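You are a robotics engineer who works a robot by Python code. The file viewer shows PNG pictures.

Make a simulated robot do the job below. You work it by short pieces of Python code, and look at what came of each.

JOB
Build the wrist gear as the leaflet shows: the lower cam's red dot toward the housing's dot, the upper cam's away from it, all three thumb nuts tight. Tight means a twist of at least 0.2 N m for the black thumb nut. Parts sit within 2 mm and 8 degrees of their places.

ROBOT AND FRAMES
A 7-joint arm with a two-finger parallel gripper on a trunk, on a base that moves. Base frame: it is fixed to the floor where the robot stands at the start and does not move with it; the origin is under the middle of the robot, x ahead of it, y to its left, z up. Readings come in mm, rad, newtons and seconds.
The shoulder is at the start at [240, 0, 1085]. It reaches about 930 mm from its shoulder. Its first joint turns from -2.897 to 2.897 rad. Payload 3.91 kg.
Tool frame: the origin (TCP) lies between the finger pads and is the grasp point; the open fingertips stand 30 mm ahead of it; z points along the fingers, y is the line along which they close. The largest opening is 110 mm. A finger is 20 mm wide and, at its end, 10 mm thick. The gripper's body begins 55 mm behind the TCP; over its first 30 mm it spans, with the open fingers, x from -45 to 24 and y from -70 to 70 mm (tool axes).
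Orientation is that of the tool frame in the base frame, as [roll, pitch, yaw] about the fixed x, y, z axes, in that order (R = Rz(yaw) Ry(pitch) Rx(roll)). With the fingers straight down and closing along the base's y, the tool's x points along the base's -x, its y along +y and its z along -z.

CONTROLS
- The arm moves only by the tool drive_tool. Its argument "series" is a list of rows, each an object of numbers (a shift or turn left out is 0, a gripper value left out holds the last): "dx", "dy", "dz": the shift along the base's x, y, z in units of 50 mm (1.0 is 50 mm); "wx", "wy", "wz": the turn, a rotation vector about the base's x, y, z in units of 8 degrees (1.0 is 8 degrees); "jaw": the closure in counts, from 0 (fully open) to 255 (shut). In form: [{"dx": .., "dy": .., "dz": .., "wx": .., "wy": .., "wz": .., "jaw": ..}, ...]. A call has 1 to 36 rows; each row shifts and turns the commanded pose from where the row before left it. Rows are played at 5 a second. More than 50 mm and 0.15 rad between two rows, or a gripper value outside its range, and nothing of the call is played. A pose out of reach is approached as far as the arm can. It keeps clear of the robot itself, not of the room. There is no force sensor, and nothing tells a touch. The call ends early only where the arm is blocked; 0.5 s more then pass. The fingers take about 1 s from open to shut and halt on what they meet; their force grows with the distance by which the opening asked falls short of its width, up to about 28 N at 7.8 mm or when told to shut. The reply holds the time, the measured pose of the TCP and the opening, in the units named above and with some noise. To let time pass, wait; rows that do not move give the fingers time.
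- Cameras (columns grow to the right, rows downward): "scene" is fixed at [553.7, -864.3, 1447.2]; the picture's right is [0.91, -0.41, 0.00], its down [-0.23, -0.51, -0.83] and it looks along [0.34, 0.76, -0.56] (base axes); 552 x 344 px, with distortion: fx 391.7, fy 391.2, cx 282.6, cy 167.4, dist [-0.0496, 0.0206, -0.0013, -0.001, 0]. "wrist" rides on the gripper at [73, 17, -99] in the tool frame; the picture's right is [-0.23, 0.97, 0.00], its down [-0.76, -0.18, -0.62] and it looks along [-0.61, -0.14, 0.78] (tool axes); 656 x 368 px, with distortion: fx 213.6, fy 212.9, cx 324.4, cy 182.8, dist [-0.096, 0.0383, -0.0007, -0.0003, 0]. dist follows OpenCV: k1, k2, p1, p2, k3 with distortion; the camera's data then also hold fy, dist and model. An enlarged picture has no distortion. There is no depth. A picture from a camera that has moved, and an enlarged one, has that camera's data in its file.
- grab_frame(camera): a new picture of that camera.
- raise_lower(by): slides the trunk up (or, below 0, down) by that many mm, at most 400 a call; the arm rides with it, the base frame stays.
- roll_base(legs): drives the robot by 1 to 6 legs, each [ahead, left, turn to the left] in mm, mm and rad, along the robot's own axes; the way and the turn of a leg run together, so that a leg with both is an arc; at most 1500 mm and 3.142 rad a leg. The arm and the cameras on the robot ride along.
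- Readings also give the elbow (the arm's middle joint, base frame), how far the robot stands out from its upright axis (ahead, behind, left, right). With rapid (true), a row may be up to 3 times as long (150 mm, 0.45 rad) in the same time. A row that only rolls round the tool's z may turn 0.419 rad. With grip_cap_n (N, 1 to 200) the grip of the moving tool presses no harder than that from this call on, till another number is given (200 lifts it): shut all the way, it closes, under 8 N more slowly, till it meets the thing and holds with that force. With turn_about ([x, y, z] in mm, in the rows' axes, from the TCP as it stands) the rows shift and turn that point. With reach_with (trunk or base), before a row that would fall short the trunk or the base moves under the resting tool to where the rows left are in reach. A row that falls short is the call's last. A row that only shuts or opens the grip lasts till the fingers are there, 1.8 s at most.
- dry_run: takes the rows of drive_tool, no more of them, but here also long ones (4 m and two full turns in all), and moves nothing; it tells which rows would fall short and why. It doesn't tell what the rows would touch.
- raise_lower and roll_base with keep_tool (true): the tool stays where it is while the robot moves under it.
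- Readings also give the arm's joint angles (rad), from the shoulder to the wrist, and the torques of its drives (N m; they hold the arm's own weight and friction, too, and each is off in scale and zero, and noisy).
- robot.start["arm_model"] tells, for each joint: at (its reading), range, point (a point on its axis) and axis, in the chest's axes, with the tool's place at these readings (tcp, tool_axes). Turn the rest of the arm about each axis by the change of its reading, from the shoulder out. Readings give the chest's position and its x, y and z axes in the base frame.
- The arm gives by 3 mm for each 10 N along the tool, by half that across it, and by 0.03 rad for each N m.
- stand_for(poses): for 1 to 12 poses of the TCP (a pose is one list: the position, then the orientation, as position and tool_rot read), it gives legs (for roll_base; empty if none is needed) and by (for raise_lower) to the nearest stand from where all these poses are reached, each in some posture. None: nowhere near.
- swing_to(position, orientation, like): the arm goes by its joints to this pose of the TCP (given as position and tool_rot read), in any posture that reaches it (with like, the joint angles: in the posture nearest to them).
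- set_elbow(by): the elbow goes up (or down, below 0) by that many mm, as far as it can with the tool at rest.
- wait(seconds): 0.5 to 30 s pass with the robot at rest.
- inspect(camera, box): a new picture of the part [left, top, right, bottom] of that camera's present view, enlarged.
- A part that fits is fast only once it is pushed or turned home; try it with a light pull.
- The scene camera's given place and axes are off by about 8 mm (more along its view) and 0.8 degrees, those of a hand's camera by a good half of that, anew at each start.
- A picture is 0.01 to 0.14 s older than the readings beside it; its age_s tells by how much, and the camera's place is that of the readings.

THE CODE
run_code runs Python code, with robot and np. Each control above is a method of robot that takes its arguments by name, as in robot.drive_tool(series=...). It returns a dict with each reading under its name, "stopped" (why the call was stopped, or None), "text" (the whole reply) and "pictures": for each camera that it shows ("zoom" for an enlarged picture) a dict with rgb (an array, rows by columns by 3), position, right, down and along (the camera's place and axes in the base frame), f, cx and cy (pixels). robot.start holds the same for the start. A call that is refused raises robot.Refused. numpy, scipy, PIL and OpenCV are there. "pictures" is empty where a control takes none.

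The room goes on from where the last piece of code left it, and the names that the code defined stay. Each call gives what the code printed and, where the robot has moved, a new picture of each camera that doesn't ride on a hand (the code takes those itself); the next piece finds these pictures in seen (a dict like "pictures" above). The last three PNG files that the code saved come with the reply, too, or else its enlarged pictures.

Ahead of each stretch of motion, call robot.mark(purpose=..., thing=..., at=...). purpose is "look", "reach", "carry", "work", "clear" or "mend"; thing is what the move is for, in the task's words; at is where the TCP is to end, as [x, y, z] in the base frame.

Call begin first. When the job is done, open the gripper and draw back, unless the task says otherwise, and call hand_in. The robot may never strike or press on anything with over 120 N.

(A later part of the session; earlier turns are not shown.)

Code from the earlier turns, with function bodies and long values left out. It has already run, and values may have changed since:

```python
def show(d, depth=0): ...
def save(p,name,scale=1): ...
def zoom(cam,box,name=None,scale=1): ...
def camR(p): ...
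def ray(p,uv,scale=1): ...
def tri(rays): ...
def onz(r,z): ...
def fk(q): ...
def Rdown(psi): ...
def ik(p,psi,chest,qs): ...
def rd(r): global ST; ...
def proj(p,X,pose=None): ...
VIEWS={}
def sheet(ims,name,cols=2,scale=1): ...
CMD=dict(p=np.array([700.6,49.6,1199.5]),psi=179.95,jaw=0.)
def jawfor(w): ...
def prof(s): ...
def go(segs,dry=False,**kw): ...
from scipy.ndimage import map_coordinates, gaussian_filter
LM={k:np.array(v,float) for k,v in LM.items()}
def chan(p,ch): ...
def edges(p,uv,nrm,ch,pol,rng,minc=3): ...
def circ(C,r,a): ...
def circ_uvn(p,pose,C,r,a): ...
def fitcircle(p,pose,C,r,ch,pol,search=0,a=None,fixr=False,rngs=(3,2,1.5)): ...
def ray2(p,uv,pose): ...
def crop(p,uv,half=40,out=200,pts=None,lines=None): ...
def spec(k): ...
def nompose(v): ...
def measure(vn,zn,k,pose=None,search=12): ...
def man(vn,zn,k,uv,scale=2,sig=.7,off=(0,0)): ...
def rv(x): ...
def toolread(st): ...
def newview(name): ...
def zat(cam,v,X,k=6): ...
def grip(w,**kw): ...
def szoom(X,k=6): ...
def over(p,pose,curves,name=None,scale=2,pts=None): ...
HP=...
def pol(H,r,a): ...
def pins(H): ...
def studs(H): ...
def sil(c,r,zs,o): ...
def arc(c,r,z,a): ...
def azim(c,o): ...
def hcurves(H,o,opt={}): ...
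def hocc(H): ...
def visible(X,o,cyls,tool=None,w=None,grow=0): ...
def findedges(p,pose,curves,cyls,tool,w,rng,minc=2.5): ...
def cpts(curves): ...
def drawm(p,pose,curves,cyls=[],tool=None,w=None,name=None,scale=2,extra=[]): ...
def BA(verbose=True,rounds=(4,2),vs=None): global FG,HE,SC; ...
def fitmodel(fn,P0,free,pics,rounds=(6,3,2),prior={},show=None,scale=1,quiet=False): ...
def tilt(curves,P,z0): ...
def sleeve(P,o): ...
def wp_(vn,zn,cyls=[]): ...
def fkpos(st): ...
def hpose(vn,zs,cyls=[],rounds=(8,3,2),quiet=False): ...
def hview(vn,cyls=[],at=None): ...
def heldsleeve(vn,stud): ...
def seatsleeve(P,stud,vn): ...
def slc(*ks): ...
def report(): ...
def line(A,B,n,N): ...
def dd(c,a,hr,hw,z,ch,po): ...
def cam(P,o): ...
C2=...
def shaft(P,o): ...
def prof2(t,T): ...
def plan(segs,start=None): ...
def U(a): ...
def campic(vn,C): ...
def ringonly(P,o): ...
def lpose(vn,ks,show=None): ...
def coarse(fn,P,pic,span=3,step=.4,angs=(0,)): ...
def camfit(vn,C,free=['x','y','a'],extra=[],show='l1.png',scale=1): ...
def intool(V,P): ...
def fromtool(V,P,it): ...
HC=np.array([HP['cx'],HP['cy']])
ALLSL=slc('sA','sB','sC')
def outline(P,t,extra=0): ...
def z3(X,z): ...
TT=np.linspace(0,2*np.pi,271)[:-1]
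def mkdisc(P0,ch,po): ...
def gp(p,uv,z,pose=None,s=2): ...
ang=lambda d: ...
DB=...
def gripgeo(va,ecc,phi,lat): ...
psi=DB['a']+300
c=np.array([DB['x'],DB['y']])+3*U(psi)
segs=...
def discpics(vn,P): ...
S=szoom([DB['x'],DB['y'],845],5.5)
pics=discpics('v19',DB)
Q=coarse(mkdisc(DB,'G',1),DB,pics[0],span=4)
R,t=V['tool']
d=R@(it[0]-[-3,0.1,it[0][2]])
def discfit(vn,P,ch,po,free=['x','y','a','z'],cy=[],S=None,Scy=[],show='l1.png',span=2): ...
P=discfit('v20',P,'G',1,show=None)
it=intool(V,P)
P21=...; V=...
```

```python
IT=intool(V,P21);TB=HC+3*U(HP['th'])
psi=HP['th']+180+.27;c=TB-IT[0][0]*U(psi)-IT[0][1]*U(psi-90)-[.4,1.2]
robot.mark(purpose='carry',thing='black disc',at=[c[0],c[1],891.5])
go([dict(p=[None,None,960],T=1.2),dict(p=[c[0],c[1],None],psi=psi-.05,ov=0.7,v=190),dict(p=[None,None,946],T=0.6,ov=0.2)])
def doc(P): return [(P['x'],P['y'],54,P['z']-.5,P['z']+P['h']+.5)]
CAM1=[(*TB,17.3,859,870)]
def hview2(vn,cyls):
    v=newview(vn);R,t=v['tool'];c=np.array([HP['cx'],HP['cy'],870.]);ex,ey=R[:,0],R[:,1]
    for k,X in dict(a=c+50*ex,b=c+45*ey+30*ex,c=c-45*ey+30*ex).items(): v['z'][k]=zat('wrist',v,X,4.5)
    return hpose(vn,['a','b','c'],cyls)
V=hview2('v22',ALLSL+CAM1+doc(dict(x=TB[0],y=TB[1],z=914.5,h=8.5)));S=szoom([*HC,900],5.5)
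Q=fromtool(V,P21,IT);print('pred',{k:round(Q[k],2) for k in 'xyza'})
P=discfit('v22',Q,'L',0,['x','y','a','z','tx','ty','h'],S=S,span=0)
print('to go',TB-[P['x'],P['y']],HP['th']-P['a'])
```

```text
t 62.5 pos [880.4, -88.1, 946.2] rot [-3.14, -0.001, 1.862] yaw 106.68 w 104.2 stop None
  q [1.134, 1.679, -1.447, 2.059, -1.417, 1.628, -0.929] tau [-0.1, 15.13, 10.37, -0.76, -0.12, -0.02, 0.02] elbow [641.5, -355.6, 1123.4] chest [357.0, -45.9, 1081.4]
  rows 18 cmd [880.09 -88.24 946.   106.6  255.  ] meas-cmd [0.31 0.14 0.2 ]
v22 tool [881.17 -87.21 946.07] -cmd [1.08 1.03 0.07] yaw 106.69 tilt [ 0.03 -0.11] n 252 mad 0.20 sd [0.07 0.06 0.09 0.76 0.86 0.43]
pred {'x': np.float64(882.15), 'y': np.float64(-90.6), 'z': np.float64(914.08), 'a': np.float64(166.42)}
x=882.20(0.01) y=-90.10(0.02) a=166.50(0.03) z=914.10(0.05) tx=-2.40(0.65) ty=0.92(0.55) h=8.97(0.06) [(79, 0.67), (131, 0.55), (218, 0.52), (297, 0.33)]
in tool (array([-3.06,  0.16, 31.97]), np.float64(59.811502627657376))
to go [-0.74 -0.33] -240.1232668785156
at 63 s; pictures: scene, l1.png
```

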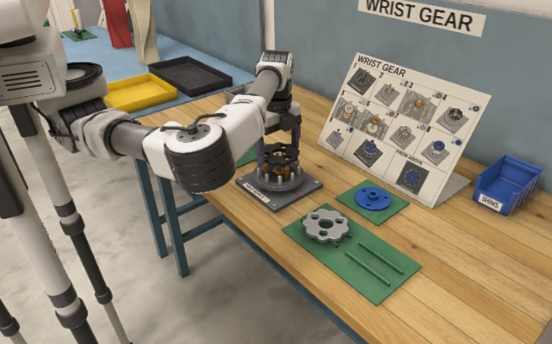

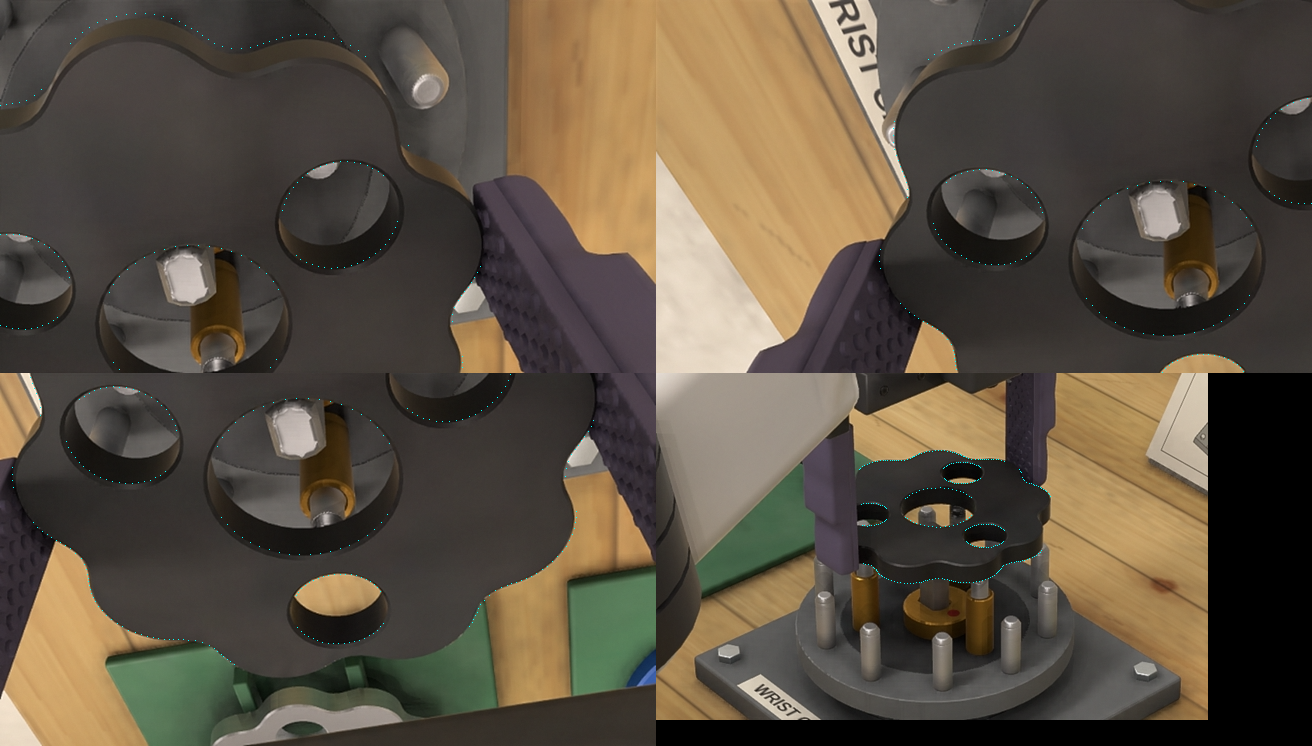

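```python
def prism(X,T,N,z,h,c,o,side,steep):
    """silhouette of a chamfered wall: side +1 faces the camera (lower edge), -1 faces away (upper edge)"""
    zz=np.where(steep,z+c,z) if side>0 else np.where(steep,z+h-c,z+h)
    return np.c_[X-np.where(steep,0,c)[:,None]*N,zz],z3(T,0),z3(N,0)
def ring2(c,r,a,s): n=np.c_[np.cos(a),np.sin(a)];return c+r*n,np.c_[-n[:,1],n[:,0]],s*n
AA=np.linspace(0,2*np.pi,61)[:-1]
def mkprism(P0,contours,ch,po):
    """contours(P) -> list of (X,T,N,z,h,hole radius or 0)"""
    memo={}
    def fn(P,o):
        key=tuple(np.round(o))
        if key not in memo:
            M=[]
            for X,T,N,z,h,hr in contours(P0):
                d=o[:2]-X;f=(N*d).sum(1);g=f/np.linalg.norm(d,axis=1);dz=o[2]-z;steep=dz>np.abs(f);near=g>.25;far=g<-.15
                if hr: near&=2*hr*g>h*np.linalg.norm(d,axis=1)/dz+2
                else:
                    rad=((X-X.mean(0))*d).sum(1)/np.linalg.norm(d,axis=1)/np.linalg.norm(X-X.mean(0),axis=1);near&=rad>0;far&=rad<.2
                M.append((near,far,steep))
            memo[key]=M
        C=[]
        for (X,T,N,z,h,hr),(near,far,steep) in zip(contours(P),memo[key]):
            for m,s in((near,1),(far,-1)):
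                if m.any():C.append(prism(X[m],T[m],N[m],z,h,P['c'],o,s,steep[m])+(ch,po))
        return tilt(C,P,P['z'])
    return fn
def disccont(P):
    c=np.array([P['x'],P['y']])
    return [outline(P,TT)+(P['z'],P['h'],0),ring2(c,P['rc'],AA,-1)+(P['z'],P['h'],17)]+[ring2(c+P['Rh']*U(P['a']+120*k),P['rh'],AA[::2],-1)+(P['z'],P['h'],9.8) for k in range(3)]
def mkdisc(P0,ch,po): return mkprism(P0,disccont,ch,po)
Q=dict(P,c=.8,h=8.5,off=4.9,rc=17.3,rh=9.8,e=3,Rh=33)
pics=[wp_('v22',k) for k in('d1','d2','d3')]+[(S,SC,[],V['tool'],104.2)]
P=fitmodel(mkdisc(Q,'L',0),Q,['x','y','z','a','tx','ty','h','c','off','rc','rh','e','Rh'],pics,rounds=(5,3,2,2),prior=dict(tx=30,ty=30),show='l1.png')
print(intool(V,P),'to go',TB-[P['x'],P['y']],HP['th']+240-P['a'])
```

```text
x=882.13(0.01) y=-90.27(0.01) z=913.97(0.10) a=166.47(0.02) tx=-3.49(0.52) ty=-0.81(0.52) h=9.70(0.19) c=0.62(0.11) off=5.19(0.02) rc=17.31(0.02) rh=9.95(0.02) e=2.97(0.01) Rh=32.92(0.02) [(134, 0.18), (134, 0.13), (201, 0.12), (267, 0.12)]
(array([-3.21,  0.05, 32.1 ]), np.float64(59.780283700554094)) to go [-0.67 -0.15] -0.09204795141235422
at 63 s; pictures: l1.png
```

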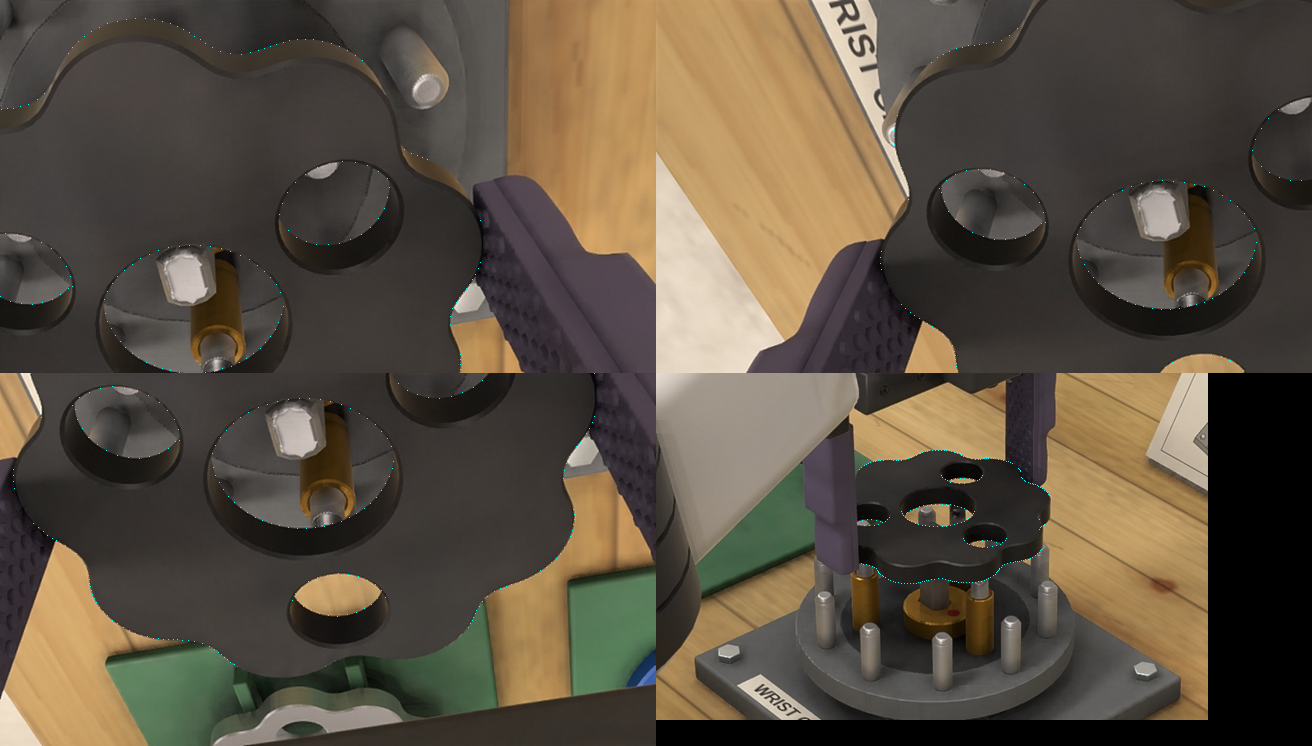

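```python
P22=P;IT=intool(V,P)
go([dict(d=[-.67,-.15,0],psi=CMD['psi']-.09,T=0.4),dict(d=[0,0,-18],T=0.8,ov=0.4),dict(d=[0,0,-19],T=1.2,ov=0.35)])
def disccheck(vn,P0,IT,T,cy):
    Q0=dict(P0);v=newview(vn);Q=fromtool(v,P0,IT)
    V=hview2(vn,cy+doc(Q));S=szoom([*HC,Q['z']],5.5);Q=fromtool(V,P0,IT);print('pred',{k:round(float(Q[k]),2) for k in 'xyza'})
    P=discfit(vn,Q,'L',0,['x','y','a','z','tx','ty'],cy=hocc(HP)[:14]+cy,S=S,Scy=hocc(HP)[:14]+cy,span=0)
    print('to go',T-[P['x'],P['y']],(HP['th']-P['a']+60)%120-60);return V,P
V,P=disccheck('v23',P22,IT,TB,ALLSL+CAM1)
```

```text
t 64.5 pos [880.3, -88.2, 910.0] rot [-3.14, 0.002, 1.854] yaw 106.23 w 104.2 stop None
  q [1.138, 1.637, -1.52, 2.077, -1.487, 1.583, -0.915] tau [0.46, 15.02, 10.58, 0.33, -0.12, -0.11, 0.03] elbow [638.2, -356.8, 1107.6] chest [357.0, -45.9, 1081.4]
  rows 9 cmd [879.42 -88.39 909.   106.51 255.  ] meas-cmd [0.88 0.19 1.  ]
v23 tool [879.77 -87.57 908.97] -cmd [ 0.36  0.82 -0.03] yaw 106.14 tilt [-0.93 -0.29] n 82 mad 0.66 sd [0.05 0.06 0.12 1.18 1.01 0.57]
pred {'x': 880.68, 'y': -90.65, 'z': 876.87, 'a': 165.92}
x=880.67(0.01) y=-90.22(0.02) a=166.07(0.04) z=877.40(0.03) tx=-1.23(0.77) ty=-11.41(0.72) [(105, 0.67), (92, 0.44), (143, 0.47), (180, 0.78)]
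in tool (array([-2.79,  0.15, 31.57]), np.float64(59.923229763640975))
to go [ 0.8  -0.21] 0.31278848940212356
at 65 s; pictures: scene, l1.png
```

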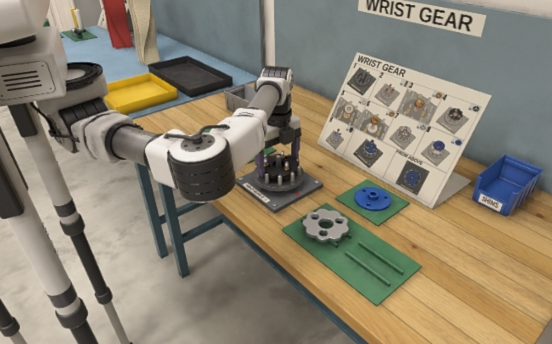

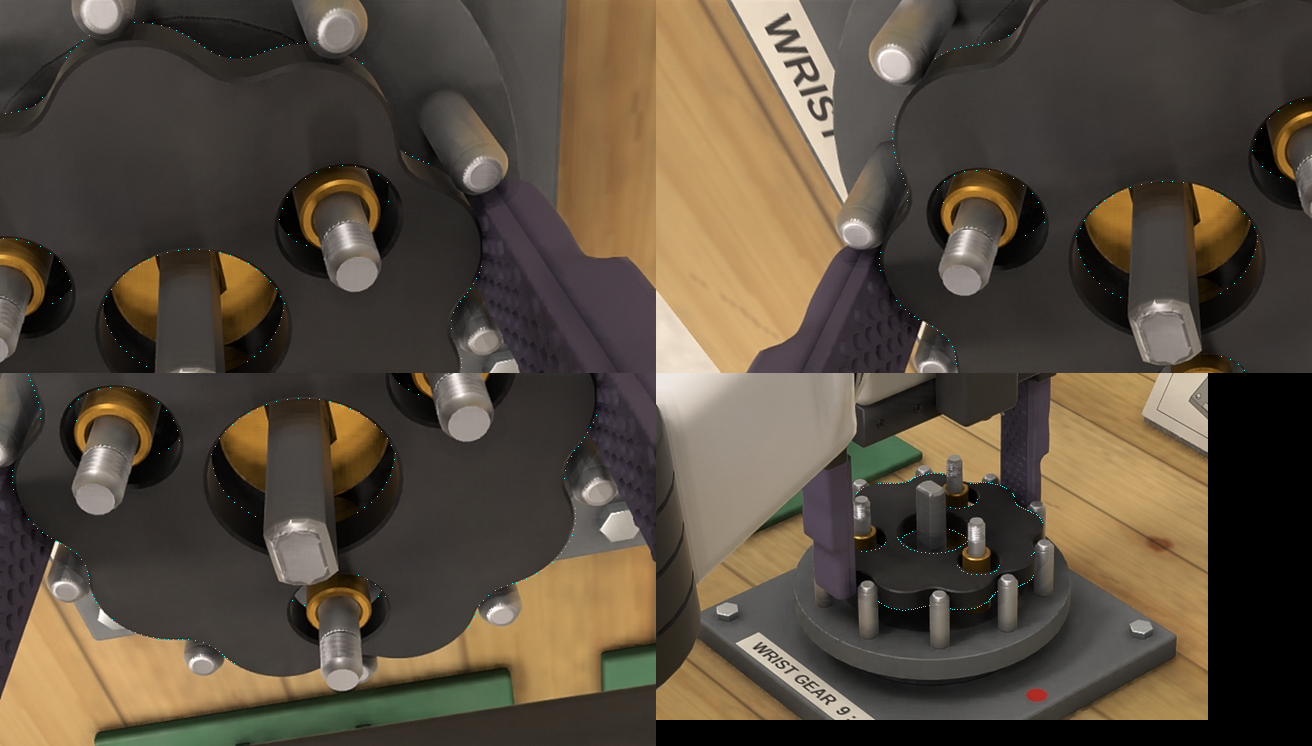

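```python
def hcoarse(vn,zs,cyls,span=2.,step=.4):
    v=VIEWS[vn];R,t=v['tool'];pose=v['pose'];cv=hcurves(HP,pose[1]);vis=visible(cpts(cv),pose[1],hocc(HP)+cyls,v['tool'],v['st']['width'])
    g=np.arange(-span,span+1e-6,step);D=np.array([[a,b,c] for a in g for b in g for c in np.arange(-1.5,2.6,.5)]);sc=np.zeros(len(D))
    for z in zs:
        p=v['z'][z];k=0;Hh,Ww=p['rgb'].shape[:2]
        for X,T,N,ch,po in cv:
            uv=proj(p,X,pose);m=vis[k:k+len(X)]&(uv[:,0]>15)&(uv[:,0]<Ww-15)&(uv[:,1]>15)&(uv[:,1]<Hh-15);k+=len(X)
            if not m.any():continue
            X,T,N,uv=X[m],T[m],N[m],uv[m];tt=proj(p,X+.05*T,pose)-uv;tt/=np.linalg.norm(tt,axis=1)[:,None];n=np.c_[tt[:,1],-tt[:,0]];n*=np.sign(((proj(p,X+.05*N,pose)-uv)*n).sum(1))[:,None]
            A=proj(p,(X[None]-D[:,None]).reshape(-1,3),pose).reshape(len(D),-1,2);I=chan(p,ch);f=lambda Q_:map_coordinates(I,[Q_[...,1],Q_[...,0]],order=1,mode='nearest')
            gr=f(A+1.5*n)-f(A-1.5*n);gr=gr*po if po else np.abs(gr);sc+=(np.sign(gr)*np.sqrt(np.abs(gr))).sum(1)
    t=t+D[sc.argmax()];v['tool']=(R,t);v['pose']=(R@HE[0],t+R@HE[1])
def resetview(vn):
    v=VIEWS[vn];R,t=toolread(v['st']);t=(t+2*(v['st']['cmd'][:3]+[.4,.9,.3]))/3;v['tool']=(R,t);v['pose']=(R@HE[0],t+R@HE[1])
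def hview2(vn,cyls,new=True):
    v=newview(vn) if new else VIEWS[vn];resetview(vn);R,t=v['tool'];c=np.array([HP['cx'],HP['cy'],872.]);ex,ey=R[:,0],R[:,1]
    for k,X in dict(a=c+52*ex,b=c+48*ey+25*ex,c=c-48*ey+25*ex,d=c-15*ex+[0,0,25]).items(): v['z'][k]=zat('wrist',v,X,4 if k!='d' else 3)
    hcoarse(vn,'abcd',cyls);return hpose(vn,'abcd',cyls,rounds=(4,2.5,2))
def disccheck(vn,P0,IT,T,cy,new=True):
    v=newview(vn) if new else VIEWS[vn];resetview(vn);Q=fromtool(v,P0,IT)
    V=hview2(vn,cy+doc(Q),False);S=szoom([*HC,Q['z']],5.5);Q=fromtool(V,P0,IT);print('pred',{k:round(float(Q[k]),2) for k in 'xyza'})
    P=discfit(vn,Q,'L',0,['x','y','a','z','tx','ty'],cy=hocc(HP)[:14]+cy,S=S,Scy=hocc(HP)[:14]+cy,span=0)
    print('to go',T-[P['x'],P['y']],(HP['th']-P['a']+60)%120-60);return V,P
V,P=disccheck('v23',P22,IT,TB,ALLSL+CAM1,False)
```

```text
v23 tool [880.32 -86.72 909.88] -cmd [0.91 1.66 0.88] yaw 106.23 tilt [-0.79 -1.85] n 222 mad 0.16 sd [0.02 0.03 0.05 0.72 0.53 0.35]
pred {'x': 881.24, 'y': -89.85, 'z': 877.79, 'a': 166.01}
x=881.22(0.01) y=-89.88(0.02) a=166.00(0.03) z=877.64(0.02) tx=-1.75(0.63) ty=-2.10(0.63) [(113, 0.21), (101, 0.18), (147, 0.24), (180, 0.21)]
in tool (array([-3.23,  0.03, 32.25]), np.float64(59.77446324928859))
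to go [ 0.24 -0.55] 0.3794019318646633
at 65 s; pictures: l1.png
```

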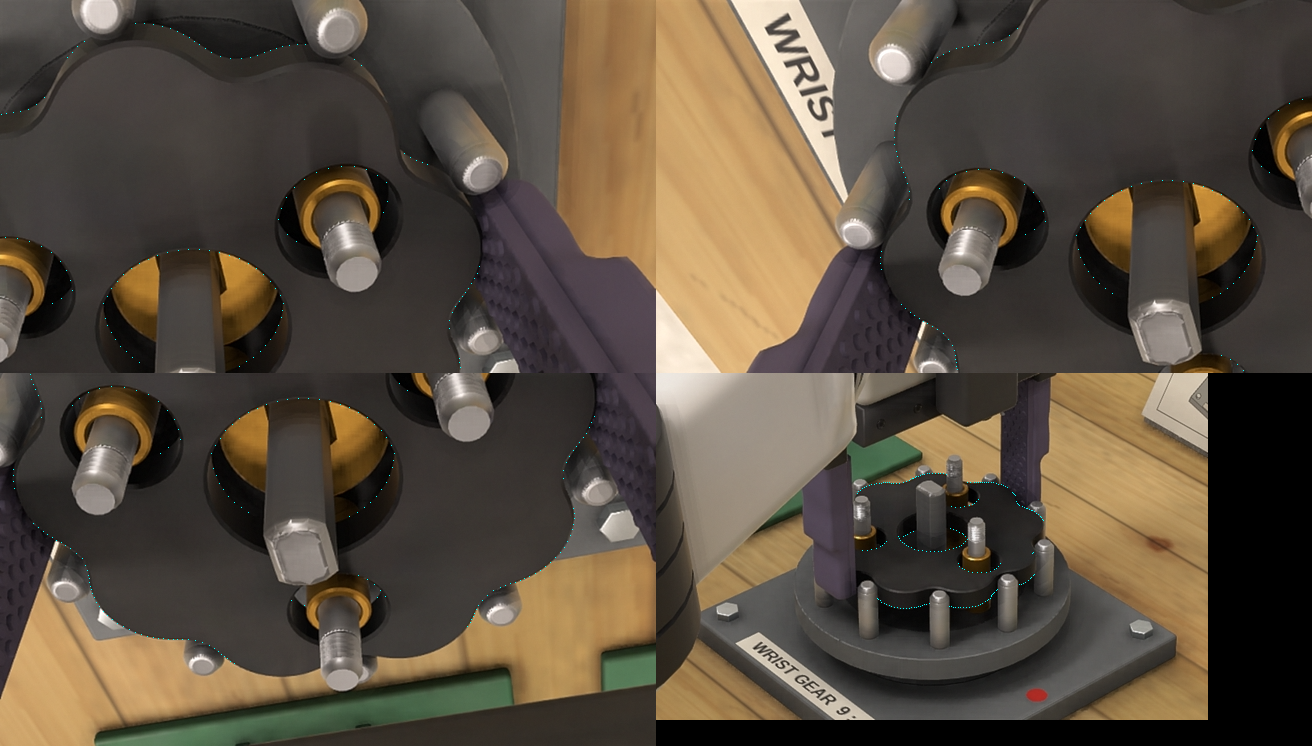

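```python
go([dict(d=[.3,-.55,0],psi=CMD['psi']+.25,T=0.4),dict(d=[0,0,-19],T=1.3,ov=0.3)])
V,P=disccheck('v24',P22,IT,TB,ALLSL)
```

```text
t 66.1 pos [880.3, -88.2, 891.9] rot [-3.138, -0.001, 1.863] yaw 106.74 w 104.2 stop None
  q [1.138, 1.618, -1.557, 2.077, -1.52, 1.562, -0.925] tau [0.45, 14.08, 8.93, 0.43, -0.3, -0.31, -0.07] elbow [641.1, -357.5, 1099.0] chest [356.8, -45.9, 1081.5]
  rows 7 cmd [879.72 -88.94 890.   106.76 255.  ] meas-cmd [0.58 0.74 1.9 ]
v24 tool [880.78 -87.42 891.93] -cmd [1.07 1.52 1.93] yaw 106.73 tilt [-3.4  -2.19] n 229 mad 0.15 sd [0.01 0.02 0.04 0.6  0.5  0.29]
pred {'x': 881.64, 'y': -90.55, 'z': 859.83, 'a': 166.51}
x=881.68(0.01) y=-90.56(0.02) a=166.51(0.03) z=859.76(0.02) tx=1.70(0.80) ty=-1.41(0.76) [(83, 0.43), (69, 0.69), (117, 0.53), (137, 0.17)]
in tool (array([-3.23,  0.08, 32.18]), np.float64(59.772273663179135))
to go [-0.22  0.13] -0.1251800523957627
at 66 s; pictures: scene, l1.png
```

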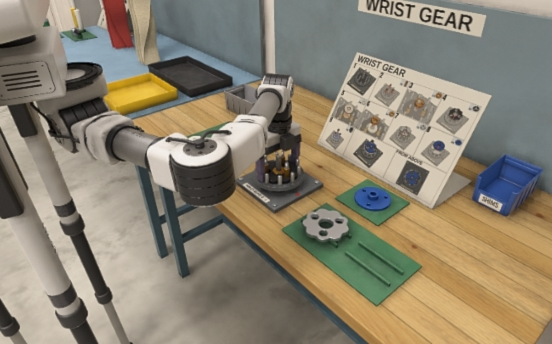

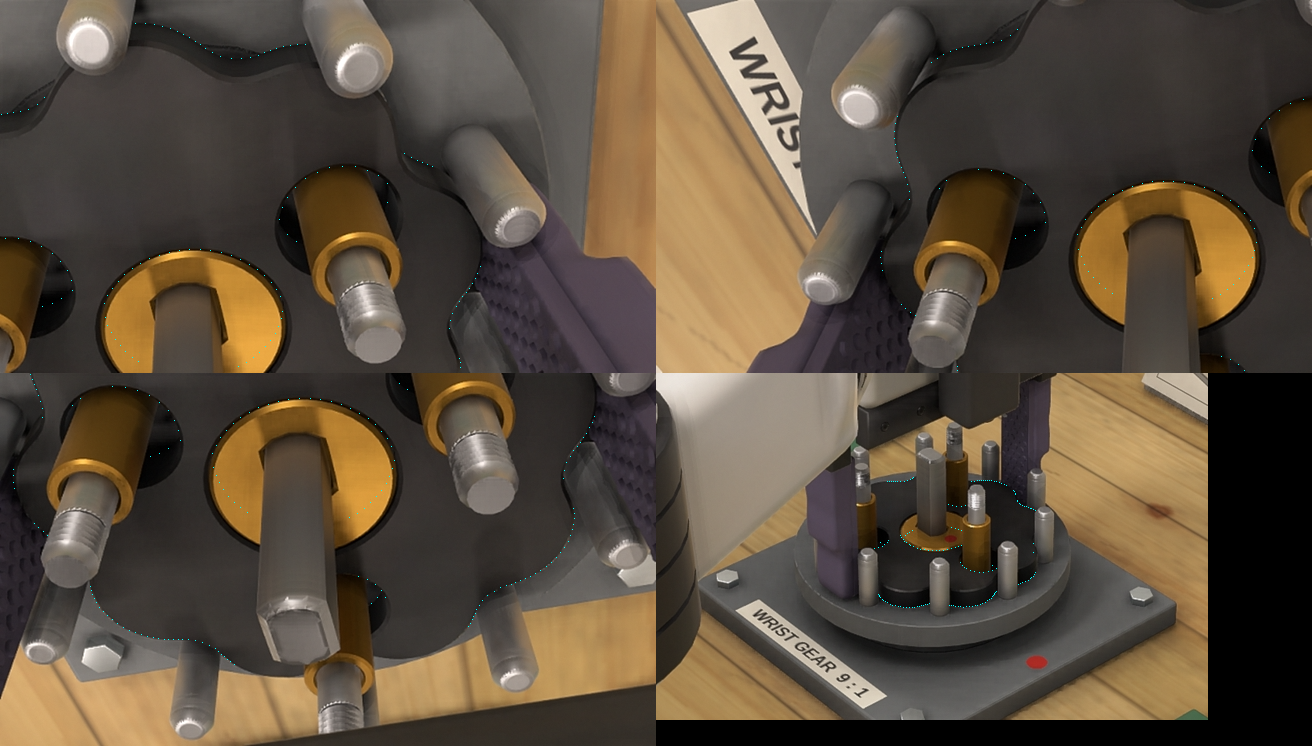

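```python
def washcont(P):
    c=np.array([P['x'],P['y']]);return [ring2(c,P['r'],np.linspace(0,2*np.pi,121)[:-1],1)+(P['z'],P['h'],0),ring2(c,P['ri'],AA,-1)+(P['z'],P['h'],7.4)]
def mkwash(P0): return mkprism(P0,washcont,'B',-1)
w0=dict(x=LM['wash'][0],y=LM['wash'][1],z=LM['wash'][2]-3,h=3,r=23,ri=7.4,c=.4,tx=0,ty=0);print(w0)
pics=[wp_('S','small'),wp_('v1','wash'),wp_('v8','wash'),wp_('v0','small')]
WA=fitmodel(mkwash(w0),w0,['x','y','z','h','r','ri'],pics,rounds=(8,4,2),show='l1.png')
save(szoom([800,170,835],4),'l2.png')
```

```text
{'x': np.float64(727.2853004163419), 'y': np.float64(221.35501664570512), 'z': np.float64(834.6316908655068), 'h': 3, 'r': 23, 'ri': 7.4, 'c': 0.4, 'tx': 0, 'ty': 0}
x=727.55(0.01) y=221.64(0.01) z=836.60(0.04) h=0.75(0.06) r=22.92(0.02) ri=7.55(0.02) [(146, 0.43), (156, 0.36), (116, 0.14), (144, 0.22)]
at 66 s; pictures: l1.png, l2.png
```

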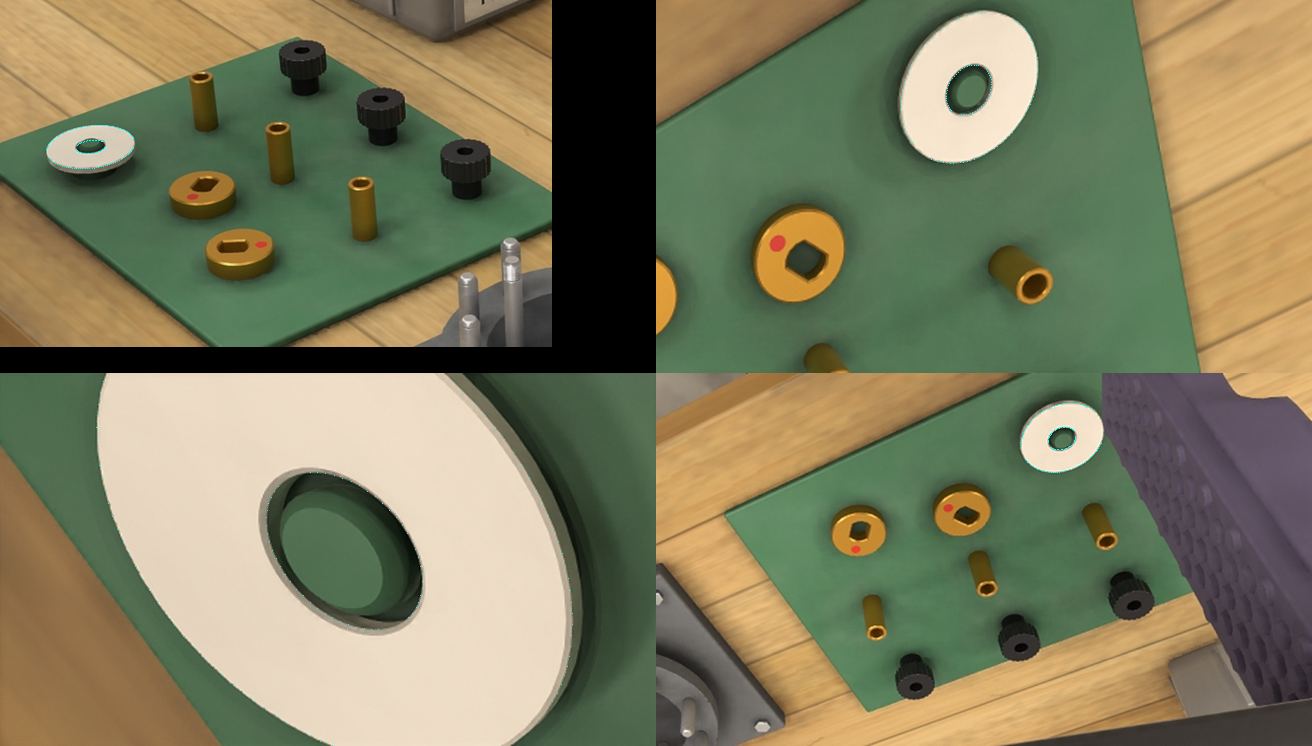

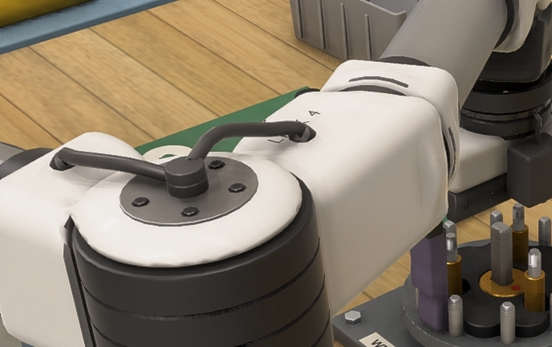

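```python
def mkwash(P0):
    f1=mkprism(P0,washcont,'RG',-1)
    def fn(P,o):
        c=np.array([P['x'],P['y']]);zt=P['z']+P['h']
        return f1(P,o)+tilt([arc(c,P['r']-P['c'],zt,azim(c,o)+np.linspace(-1.1,1.1,30))+('B',-1)],P,P['z'])
    return fn
w0.update(x=727.55,y=221.64,z=833.9,h=3.6,c=.7)
WA=fitmodel(mkwash(w0),w0,['x','y','z','h','r','ri','c'],pics,rounds=(5,3,2))
sheet([crop(pics[0][0],proj(pics[0][0],[WA['x'],WA['y'],836],SC)[0],55,370),drawm(pics[2][0],pics[2][1],mkwash(w0)(WA,pics[2][1][1]),scale=1)],'l1.png')
```

```text
x=727.52(0.01) y=221.61(0.01) z=833.40(0.04) h=4.04(0.05) r=22.97(0.03) ri=7.53(0.02) c=0.53(0.03) [(161, 0.59), (161, 0.22), (98, 0.26), (170, 0.35)]
at 66 s; pictures: l1.png
```

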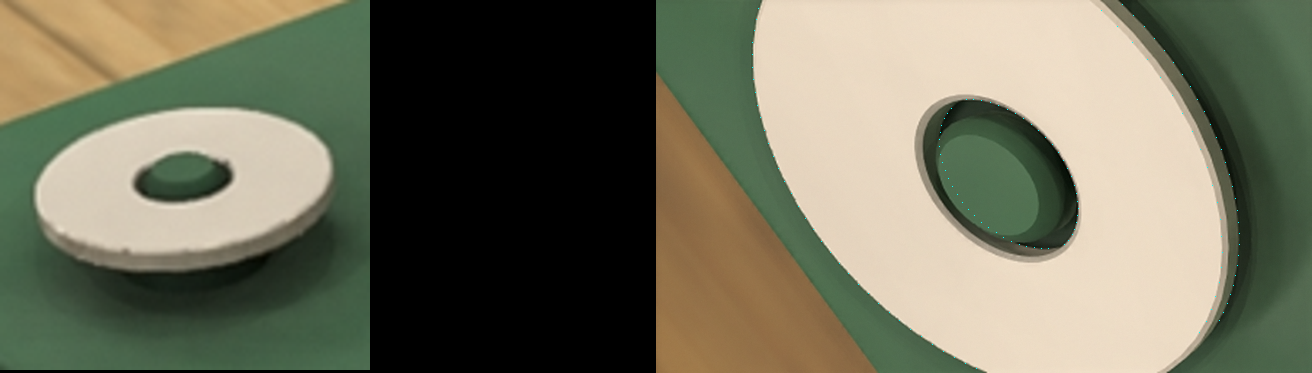

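```python
robot.mark(purpose='clear',thing='black disc',at=[879.7,-88.9,955])
grip(110)
c=np.array([WA['x'],WA['y']])-4*U(106.4)
robot.mark(purpose='reach',thing='washer',at=[c[0],c[1],862.5])
segs=[dict(p=[None,None,956],T=1.0),dict(p=[c[0],c[1]-.6,None],w=58,ov=0.25),dict(p=[None,None,876],T=1.3,ov=0.9)]
go(segs,dry=True);go(segs)
def washfit(vn,W,free=['x','y'],extra=[],span=3,cy=[]):
    V=VIEWS[vn];V['z']['held']=zat('wrist',V,[W['x'],W['y'],W['z']+2],4)
    P=coarse(mkwash(W),W,wp_(vn,'held',cy),span=span) if span else W
    P=fitmodel(mkwash(P),P,free,[wp_(vn,'held',cy)]+extra,rounds=(4,2.5,2),show='l1.png',prior=dict(tx=30,ty=30));print('in tool',intool(V,P)[0]);return P
V=newview('v25');lpose('v25',['dot2','n2','n3','n1']);P=washfit('v25',WA,['x','y','z'])
```

```text
t 66.9 pos [880.2, -88.2, 891.4] rot [3.142, 0.0, 1.864] yaw 106.8 w 109.9 stop None
  q [1.138, 1.618, -1.559, 2.077, -1.524, 1.56, -0.925] tau [0.52, 13.6, 8.4, 0.73, -0.07, -0.14, -0.02] elbow [640.3, -360.4, 1098.2] chest [356.6, -45.9, 1081.5]
18 rows
every row is in reach
t 70.9 pos [728.0, 218.3, 876.8] rot [-3.138, -0.001, 1.861] yaw 106.63 w 58.2 stop None
  q [0.339, 1.712, -1.649, 2.234, -1.504, 1.422, 0.023] tau [0.59, 13.05, 8.24, 0.39, -0.08, -0.09, 0.0] elbow [804.0, -131.6, 1133.1] chest [355.6, -45.6, 1084.2]
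  rows 18 cmd [728.65 217.17 876.   106.76 120.55] meas-cmd [-0.65  1.13  0.8 ]
dot2 [-0.23 -1.25] n2 [-0.45 -0.7 ] n3 [-0.34 -0.88] 
 v25 tool [728.71 218.51 876.08] -cmd [0.06 1.34 0.08] res [-0.  -0.9  0.3  0.9 -0.2 -0.2]
x=727.34(0.02) y=221.28(0.04) z=833.23(0.08) [(140, 0.16)]
in tool [ 3.01 -0.43 42.86]
at 71 s; pictures: scene, l1.png
```

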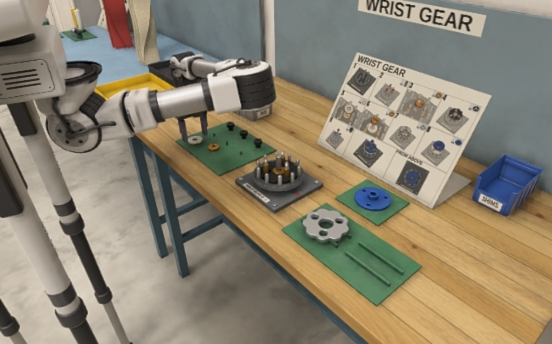

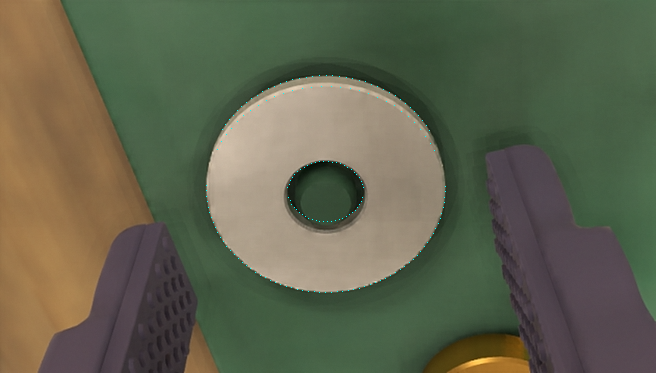

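```python
R,t=V['tool'];it=intool(V,P);d=R@(it[0]-[3.8,0.1,28.8]);print(d)
go([dict(d=[d[0],d[1],0],T=0.4),dict(d=[0,0,d[2]],T=0.8,ov=0.4)])
if abs(ST['position'][2]-CMD['p'][2])<2.5:
    grip(0);V=newview('v26');lpose('v26',['dot2','n2','n3','n1']);P26=washfit('v26',P,['x','y','z','tx','ty'])
```

```text
[ -0.32  -0.9  -14.06]
t 72.0 pos [727.6, 217.4, 863.5] rot [-3.138, -0.001, 1.861] yaw 106.63 w 58.2 stop None
  q [0.337, 1.696, -1.682, 2.236, -1.536, 1.405, 0.028] tau [-0.09, 12.81, 8.04, 0.06, -0.11, -0.07, -0.04] elbow [807.1, -129.9, 1125.7] chest [355.7, -45.6, 1084.2]
  rows 4 cmd [728.33 216.27 861.94 106.76 120.55] meas-cmd [-0.73  1.13  1.56]
t 73.2 pos [727.6, 217.5, 863.4] rot [-3.14, -0.001, 1.861] yaw 106.63 w 44.9 stop None
  q [0.337, 1.696, -1.682, 2.236, -1.538, 1.405, 0.028] tau [0.13, 13.37, 8.24, 0.49, -0.04, -0.03, -0.04] elbow [807.1, -129.9, 1125.7] chest [355.6, -45.6, 1084.2]
dot2 [-0.01 -1.02] n2 [-0.06 -0.58] n3 [-0.03 -0.67] 
 v26 tool [728.18 217.39 862.2 ] -cmd [-0.15  1.12  0.26] res [ 0.1 -0.6  0.   0.8 -0.  -0.2]
x=727.15(0.02) y=221.10(0.11) z=833.15(0.18) tx=2.01(2.81) ty=5.24(3.47) [(121, 0.18)]
in tool [ 3.82  0.09 29.06]
at 73 s; pictures: scene, l1.png
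```

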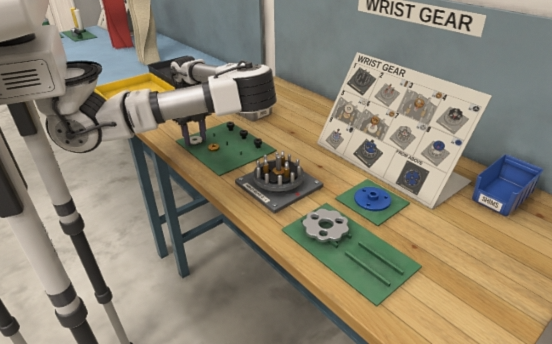

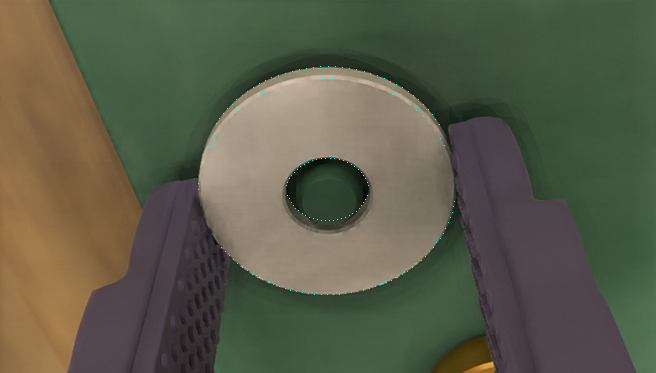

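```python
IT=intool(V,P26);c=HC-IT[0][0]*U(106.6)-IT[0][1]*U(16.6)-[.6,1.3]
robot.mark(purpose='carry',thing='washer',at=[c[0],c[1],900])
go([dict(p=[None,None,957],T=1.1),dict(p=[c[0],c[1],None],ov=0.7),dict(p=[None,None,943.5],T=0.6,ov=0.3)])
DISC1=[(*TB,53.5,859,870)]
V=hview2('v27',ALLSL+DISC1+[(*HC,23.5,913,920)]);S=szoom([*HC,905])
Q=fromtool(V,P26,IT);print('pred',{k:round(float(Q[k]),2) for k in 'xyz'})
P=washfit('v27',Q,['x','y','z','tx','ty'],[(S,SC,[],V['tool'],45)],span=0);print('to go',HC-[P['x'],P['y']])
```

```text
t 76.7 pos [882.4, -91.6, 944.9] rot [-3.14, -0.003, 1.861] yaw 106.63 w 44.9 stop None
  q [1.141, 1.674, -1.454, 2.054, -1.422, 1.627, -0.937] tau [-0.18, 14.23, 8.8, -0.07, -0.08, -0.07, 0.02] elbow [636.1, -355.9, 1124.2] chest [357.2, -45.0, 1082.6]
  rows 16 cmd [881.03 -92.53 943.5  106.76 255.  ] meas-cmd [1.37 0.93 1.4 ]
v27 tool [882.06 -91.14 944.51] -cmd [1.04 1.39 1.01] yaw 106.57 tilt [-2.39 -1.54] n 336 mad 0.19 sd [0.04 0.05 0.06 0.62 0.56 0.32]
pred {'x': 880.99, 'y': -87.5, 'z': 915.45}
x=881.01(0.03) y=-87.98(0.09) z=914.65(0.12) tx=-5.58(4.38) ty=19.93(5.93) [(50, 0.38), (24, 0.39)]
in tool [ 3.36 -0.02 29.85]
to go [-0.39  0.43]
at 77 s; pictures: scene, l1.png
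```

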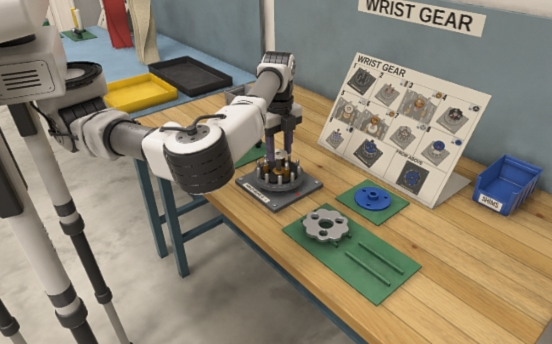

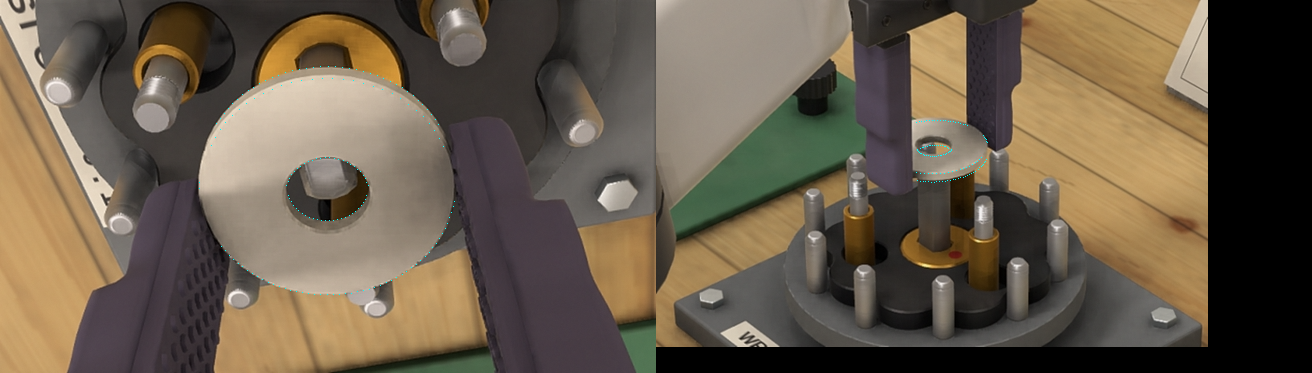

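```python
go([dict(d=[-.4,.1,0],T=0.4),dict(d=[0,0,-11],T=0.8,ov=0.4),dict(d=[0,0,-33.8],T=1.2,ov=0.35)])
V=hview2('v28',ALLSL+DISC1+[(*HC,23.5,869,875)]);S=szoom([*HC,885])
def mkwash(P0): return mkprism(P0,washcont,'B',-1)
Q=fromtool(V,P26,IT);print('pred',{k:round(float(Q[k]),2) for k in 'xyz'})
OC=hocc(HP)[:14]+ALLSL
P=washfit('v28',Q,['x','y','z'],[(S,SC,OC,V['tool'],45)],span=0,cy=OC)
```

```text
t 78.9 pos [880.8, -91.6, 901.7] rot [-3.141, 0.0, 1.861] yaw 106.63 w 44.9 stop None
  q [1.145, 1.625, -1.539, 2.073, -1.51, 1.573, -0.93] tau [0.2, 13.2, 6.6, 1.56, 0.29, -0.04, 0.04] elbow [637.9, -360.7, 1106.4] chest [357.1, -45.0, 1082.8]
  rows 9 cmd [880.63 -92.43 898.7  106.76 255.  ] meas-cmd [0.17 0.83 3.  ]
v28 tool [881.34 -90.86 901.37] -cmd [0.71 1.57 2.67] yaw 106.58 tilt [-0.66 -2.74] n 235 mad 0.15 sd [0.02 0.02 0.04 0.62 0.45 0.3 ]
pred {'x': 880.31, 'y': -87.25, 'z': 872.3}
x=880.32(0.02) y=-87.16(0.02) z=872.45(0.04) [(80, 0.13), (47, 0.1)]
in tool [ 3.9   0.12 28.91]
at 79 s; pictures: scene, l1.png
```

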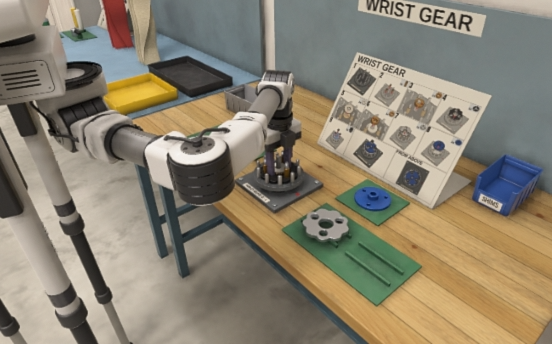

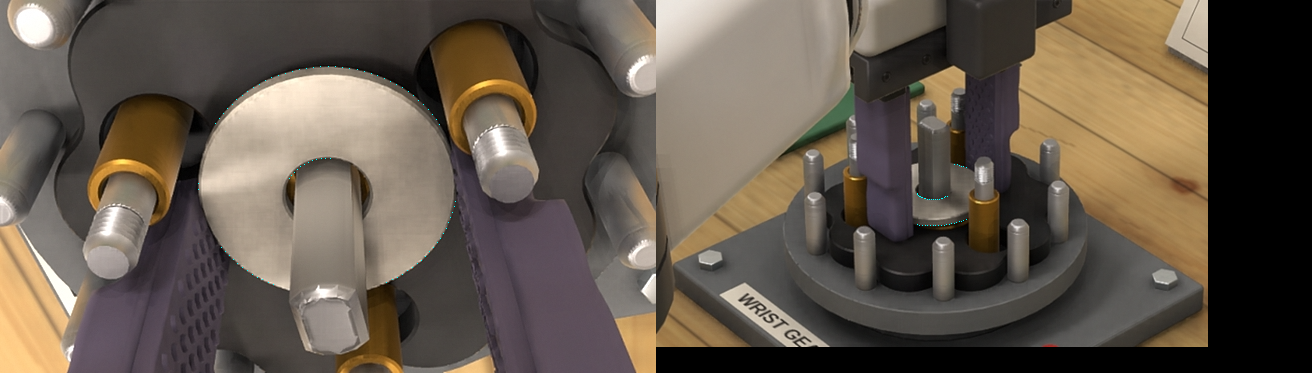

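```python
robot.mark(purpose='clear',thing='washer',at=[880.6,-92.4,955])
grip(54)
S=szoom([*HC,885]);P=fitmodel(mkwash(P),dict(P,z=870),['x','y','z'],[wp_('v28','held',OC)][:0]+[(S,SC,OC,V['tool'],54)],rounds=(4,2),prior=dict(x=.3,y=.3));save(S,'l2.png')
psi=46.4+(C2['a']-106.38)+360;c=np.array([C2['x'],C2['y']])+3*U(C2['a'])+3*U(psi)
robot.mark(purpose='reach',thing='upper cam',at=[c[0],c[1],856])
segs=[dict(p=[None,None,956],T=0.9),dict(p=[c[0],c[1]-.5,None],w=46,psi=psi+.15,ov=0.25),dict(p=[None,None,874],T=1.3,ov=0.9)]
go(segs,dry=True);go(segs)
V=newview('v29');lpose('v29',['n2','n3','n1']);V['z']['held']=zat('wrist',V,[770.9,162.2,831],5)
P=camfit('v29',C2)
```

```text
t 79.7 pos [881.1, -91.4, 901.7] rot [3.14, 0.0, 1.861] yaw 106.63 w 53.5 stop None
  q [1.143, 1.625, -1.539, 2.072, -1.51, 1.571, -0.932] tau [-0.11, 12.96, 6.58, 0.47, 0.15, 0.21, -0.05] elbow [637.9, -360.7, 1106.4] chest [356.9, -45.0, 1082.7]
x=880.59(0.16) y=-87.33(0.28) z=869.61(0.21) [(55, 0.09)]
17 rows
every row is in reach
t 83.5 pos [767.4, 163.4, 875.2] rot [3.139, 0.005, 2.932] yaw 167.99 w 46.9 stop None
  q [0.531, 1.597, -1.602, 2.251, -1.574, 1.527, -1.213] tau [0.68, 12.84, 8.27, 0.66, -0.07, -0.08, -0.05] elbow [784.1, -195.4, 1095.5] chest [356.5, -46.1, 1086.7]
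  rows 17 cmd [768.01 162.3  874.   168.3  148.36] meas-cmd [-0.61  1.1   1.2 ]
n3 [ 0.14 -0.67] 
 v29 tool [767.61 163.29 874.45] -cmd [-0.39  0.99  0.45] res [ 0.1 -0. ]
x=772.98(0.02) y=164.15(0.02) a=-131.57(0.14) [(145, 0.18)]
hole in tool [-4.82  1.83 50.43] centre [-3.34 -0.78 50.42] angle -299.5712816259402
at 84 s; pictures: scene, l2.png, l1.png
```

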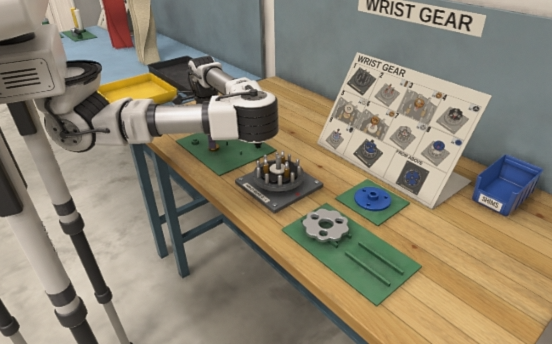

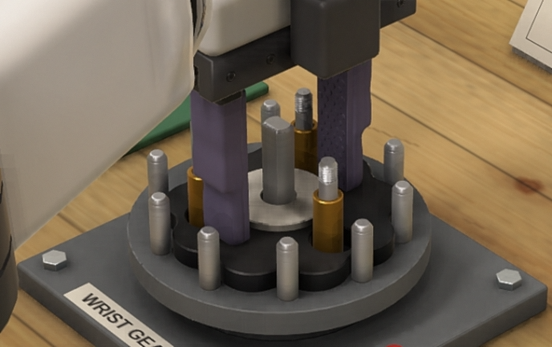

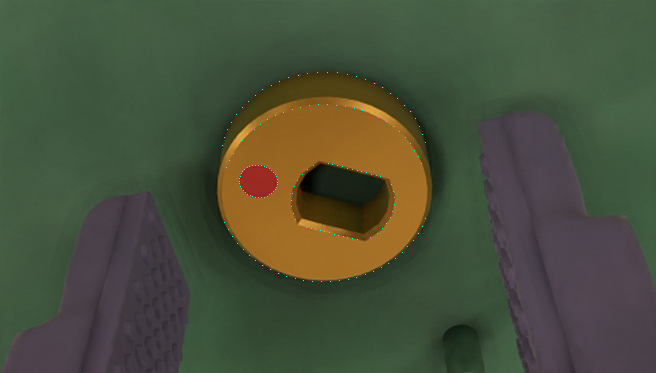

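```python
R,t=V['tool'];cen=R.T@(np.r_[np.array([P['x'],P['y']])+3*U(P['a']),P['z']]-t);d=R@(cen-[-3,0.1,31.6]);print(d)
go([dict(d=[d[0],d[1],0],psi=CMD['psi']+.4,T=0.4),dict(d=[0,0,d[2]],T=0.8,ov=0.4)])
if abs(ST['position'][2]-CMD['p'][2])<2.5:
    grip(0);V=newview('v30');lpose('v30',['n2','n3','n1']);V['z']['held']=zat('wrist',V,[770.9,162.2,831],5);P30=camfit('v30',P)
```

```text
[  0.25  -0.9  -18.82]
t 84.6 pos [767.6, 163.3, 855.5] rot [3.14, 0.004, 2.939] yaw 168.39 w 46.9 stop None
  q [0.531, 1.578, -1.649, 2.25, -1.618, 1.504, -1.222] tau [0.33, 12.94, 8.21, 1.35, -0.11, -0.05, 0.01] elbow [785.7, -201.3, 1089.6] chest [356.5, -46.2, 1086.7]
  rows 4 cmd [768.25 161.4  855.18 168.7  148.36] meas-cmd [-0.65  1.9   0.32]
t 85.6 pos [767.8, 163.2, 855.5] rot [3.14, 0.004, 2.939] yaw 168.39 w 32.9 stop None
  q [0.532, 1.578, -1.649, 2.25, -1.618, 1.504, -1.222] tau [0.18, 13.03, 8.31, 1.12, 0.04, -0.01, -0.03] elbow [782.6, -201.5, 1085.6] chest [356.5, -46.2, 1086.7]
Traceback (most recent call last):
  File "code58", line 5, in <module>
    grip(0);V=newview('v30');lpose('v30',['n2','n3','n1']);V['z']['held']=zat('wrist',V,[770.9,162.2,831],5);P30=camfit('v30',P)
                             ~~~~~^^^^^^^^^^^^^^^^^^^^^^^^
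  File "code38", line 12, in lpose
    s=least_squares(lambda x:np.r_[np.concatenate([(proj(p,X,pose(x)[0])[0]-uv)/.7 for p,X,uv in O]),x[:3]/1.,x[3:]/1.5],np.zeros(6))
  File "code38", line 12, in <lambda>
    s=least_squares(lambda x:np.r_[np.concatenate([(proj(p,X,pose(x)[0])[0]-uv)/.7 for p,X,uv in O]),x[:3]/1.,x[3:]/1.5],np.zeros(6))
                                   ~~~~~~~~~~~~~~^^^^^^^^^^^^^^^^^^^^^^^^^^^^^^^^^^^^^^^^^^^^^^^^^^^
ValueError: need at least one array to concatenate
at 86 s; pictures: scene, 293_zoom.png, 294_zoom.png
```

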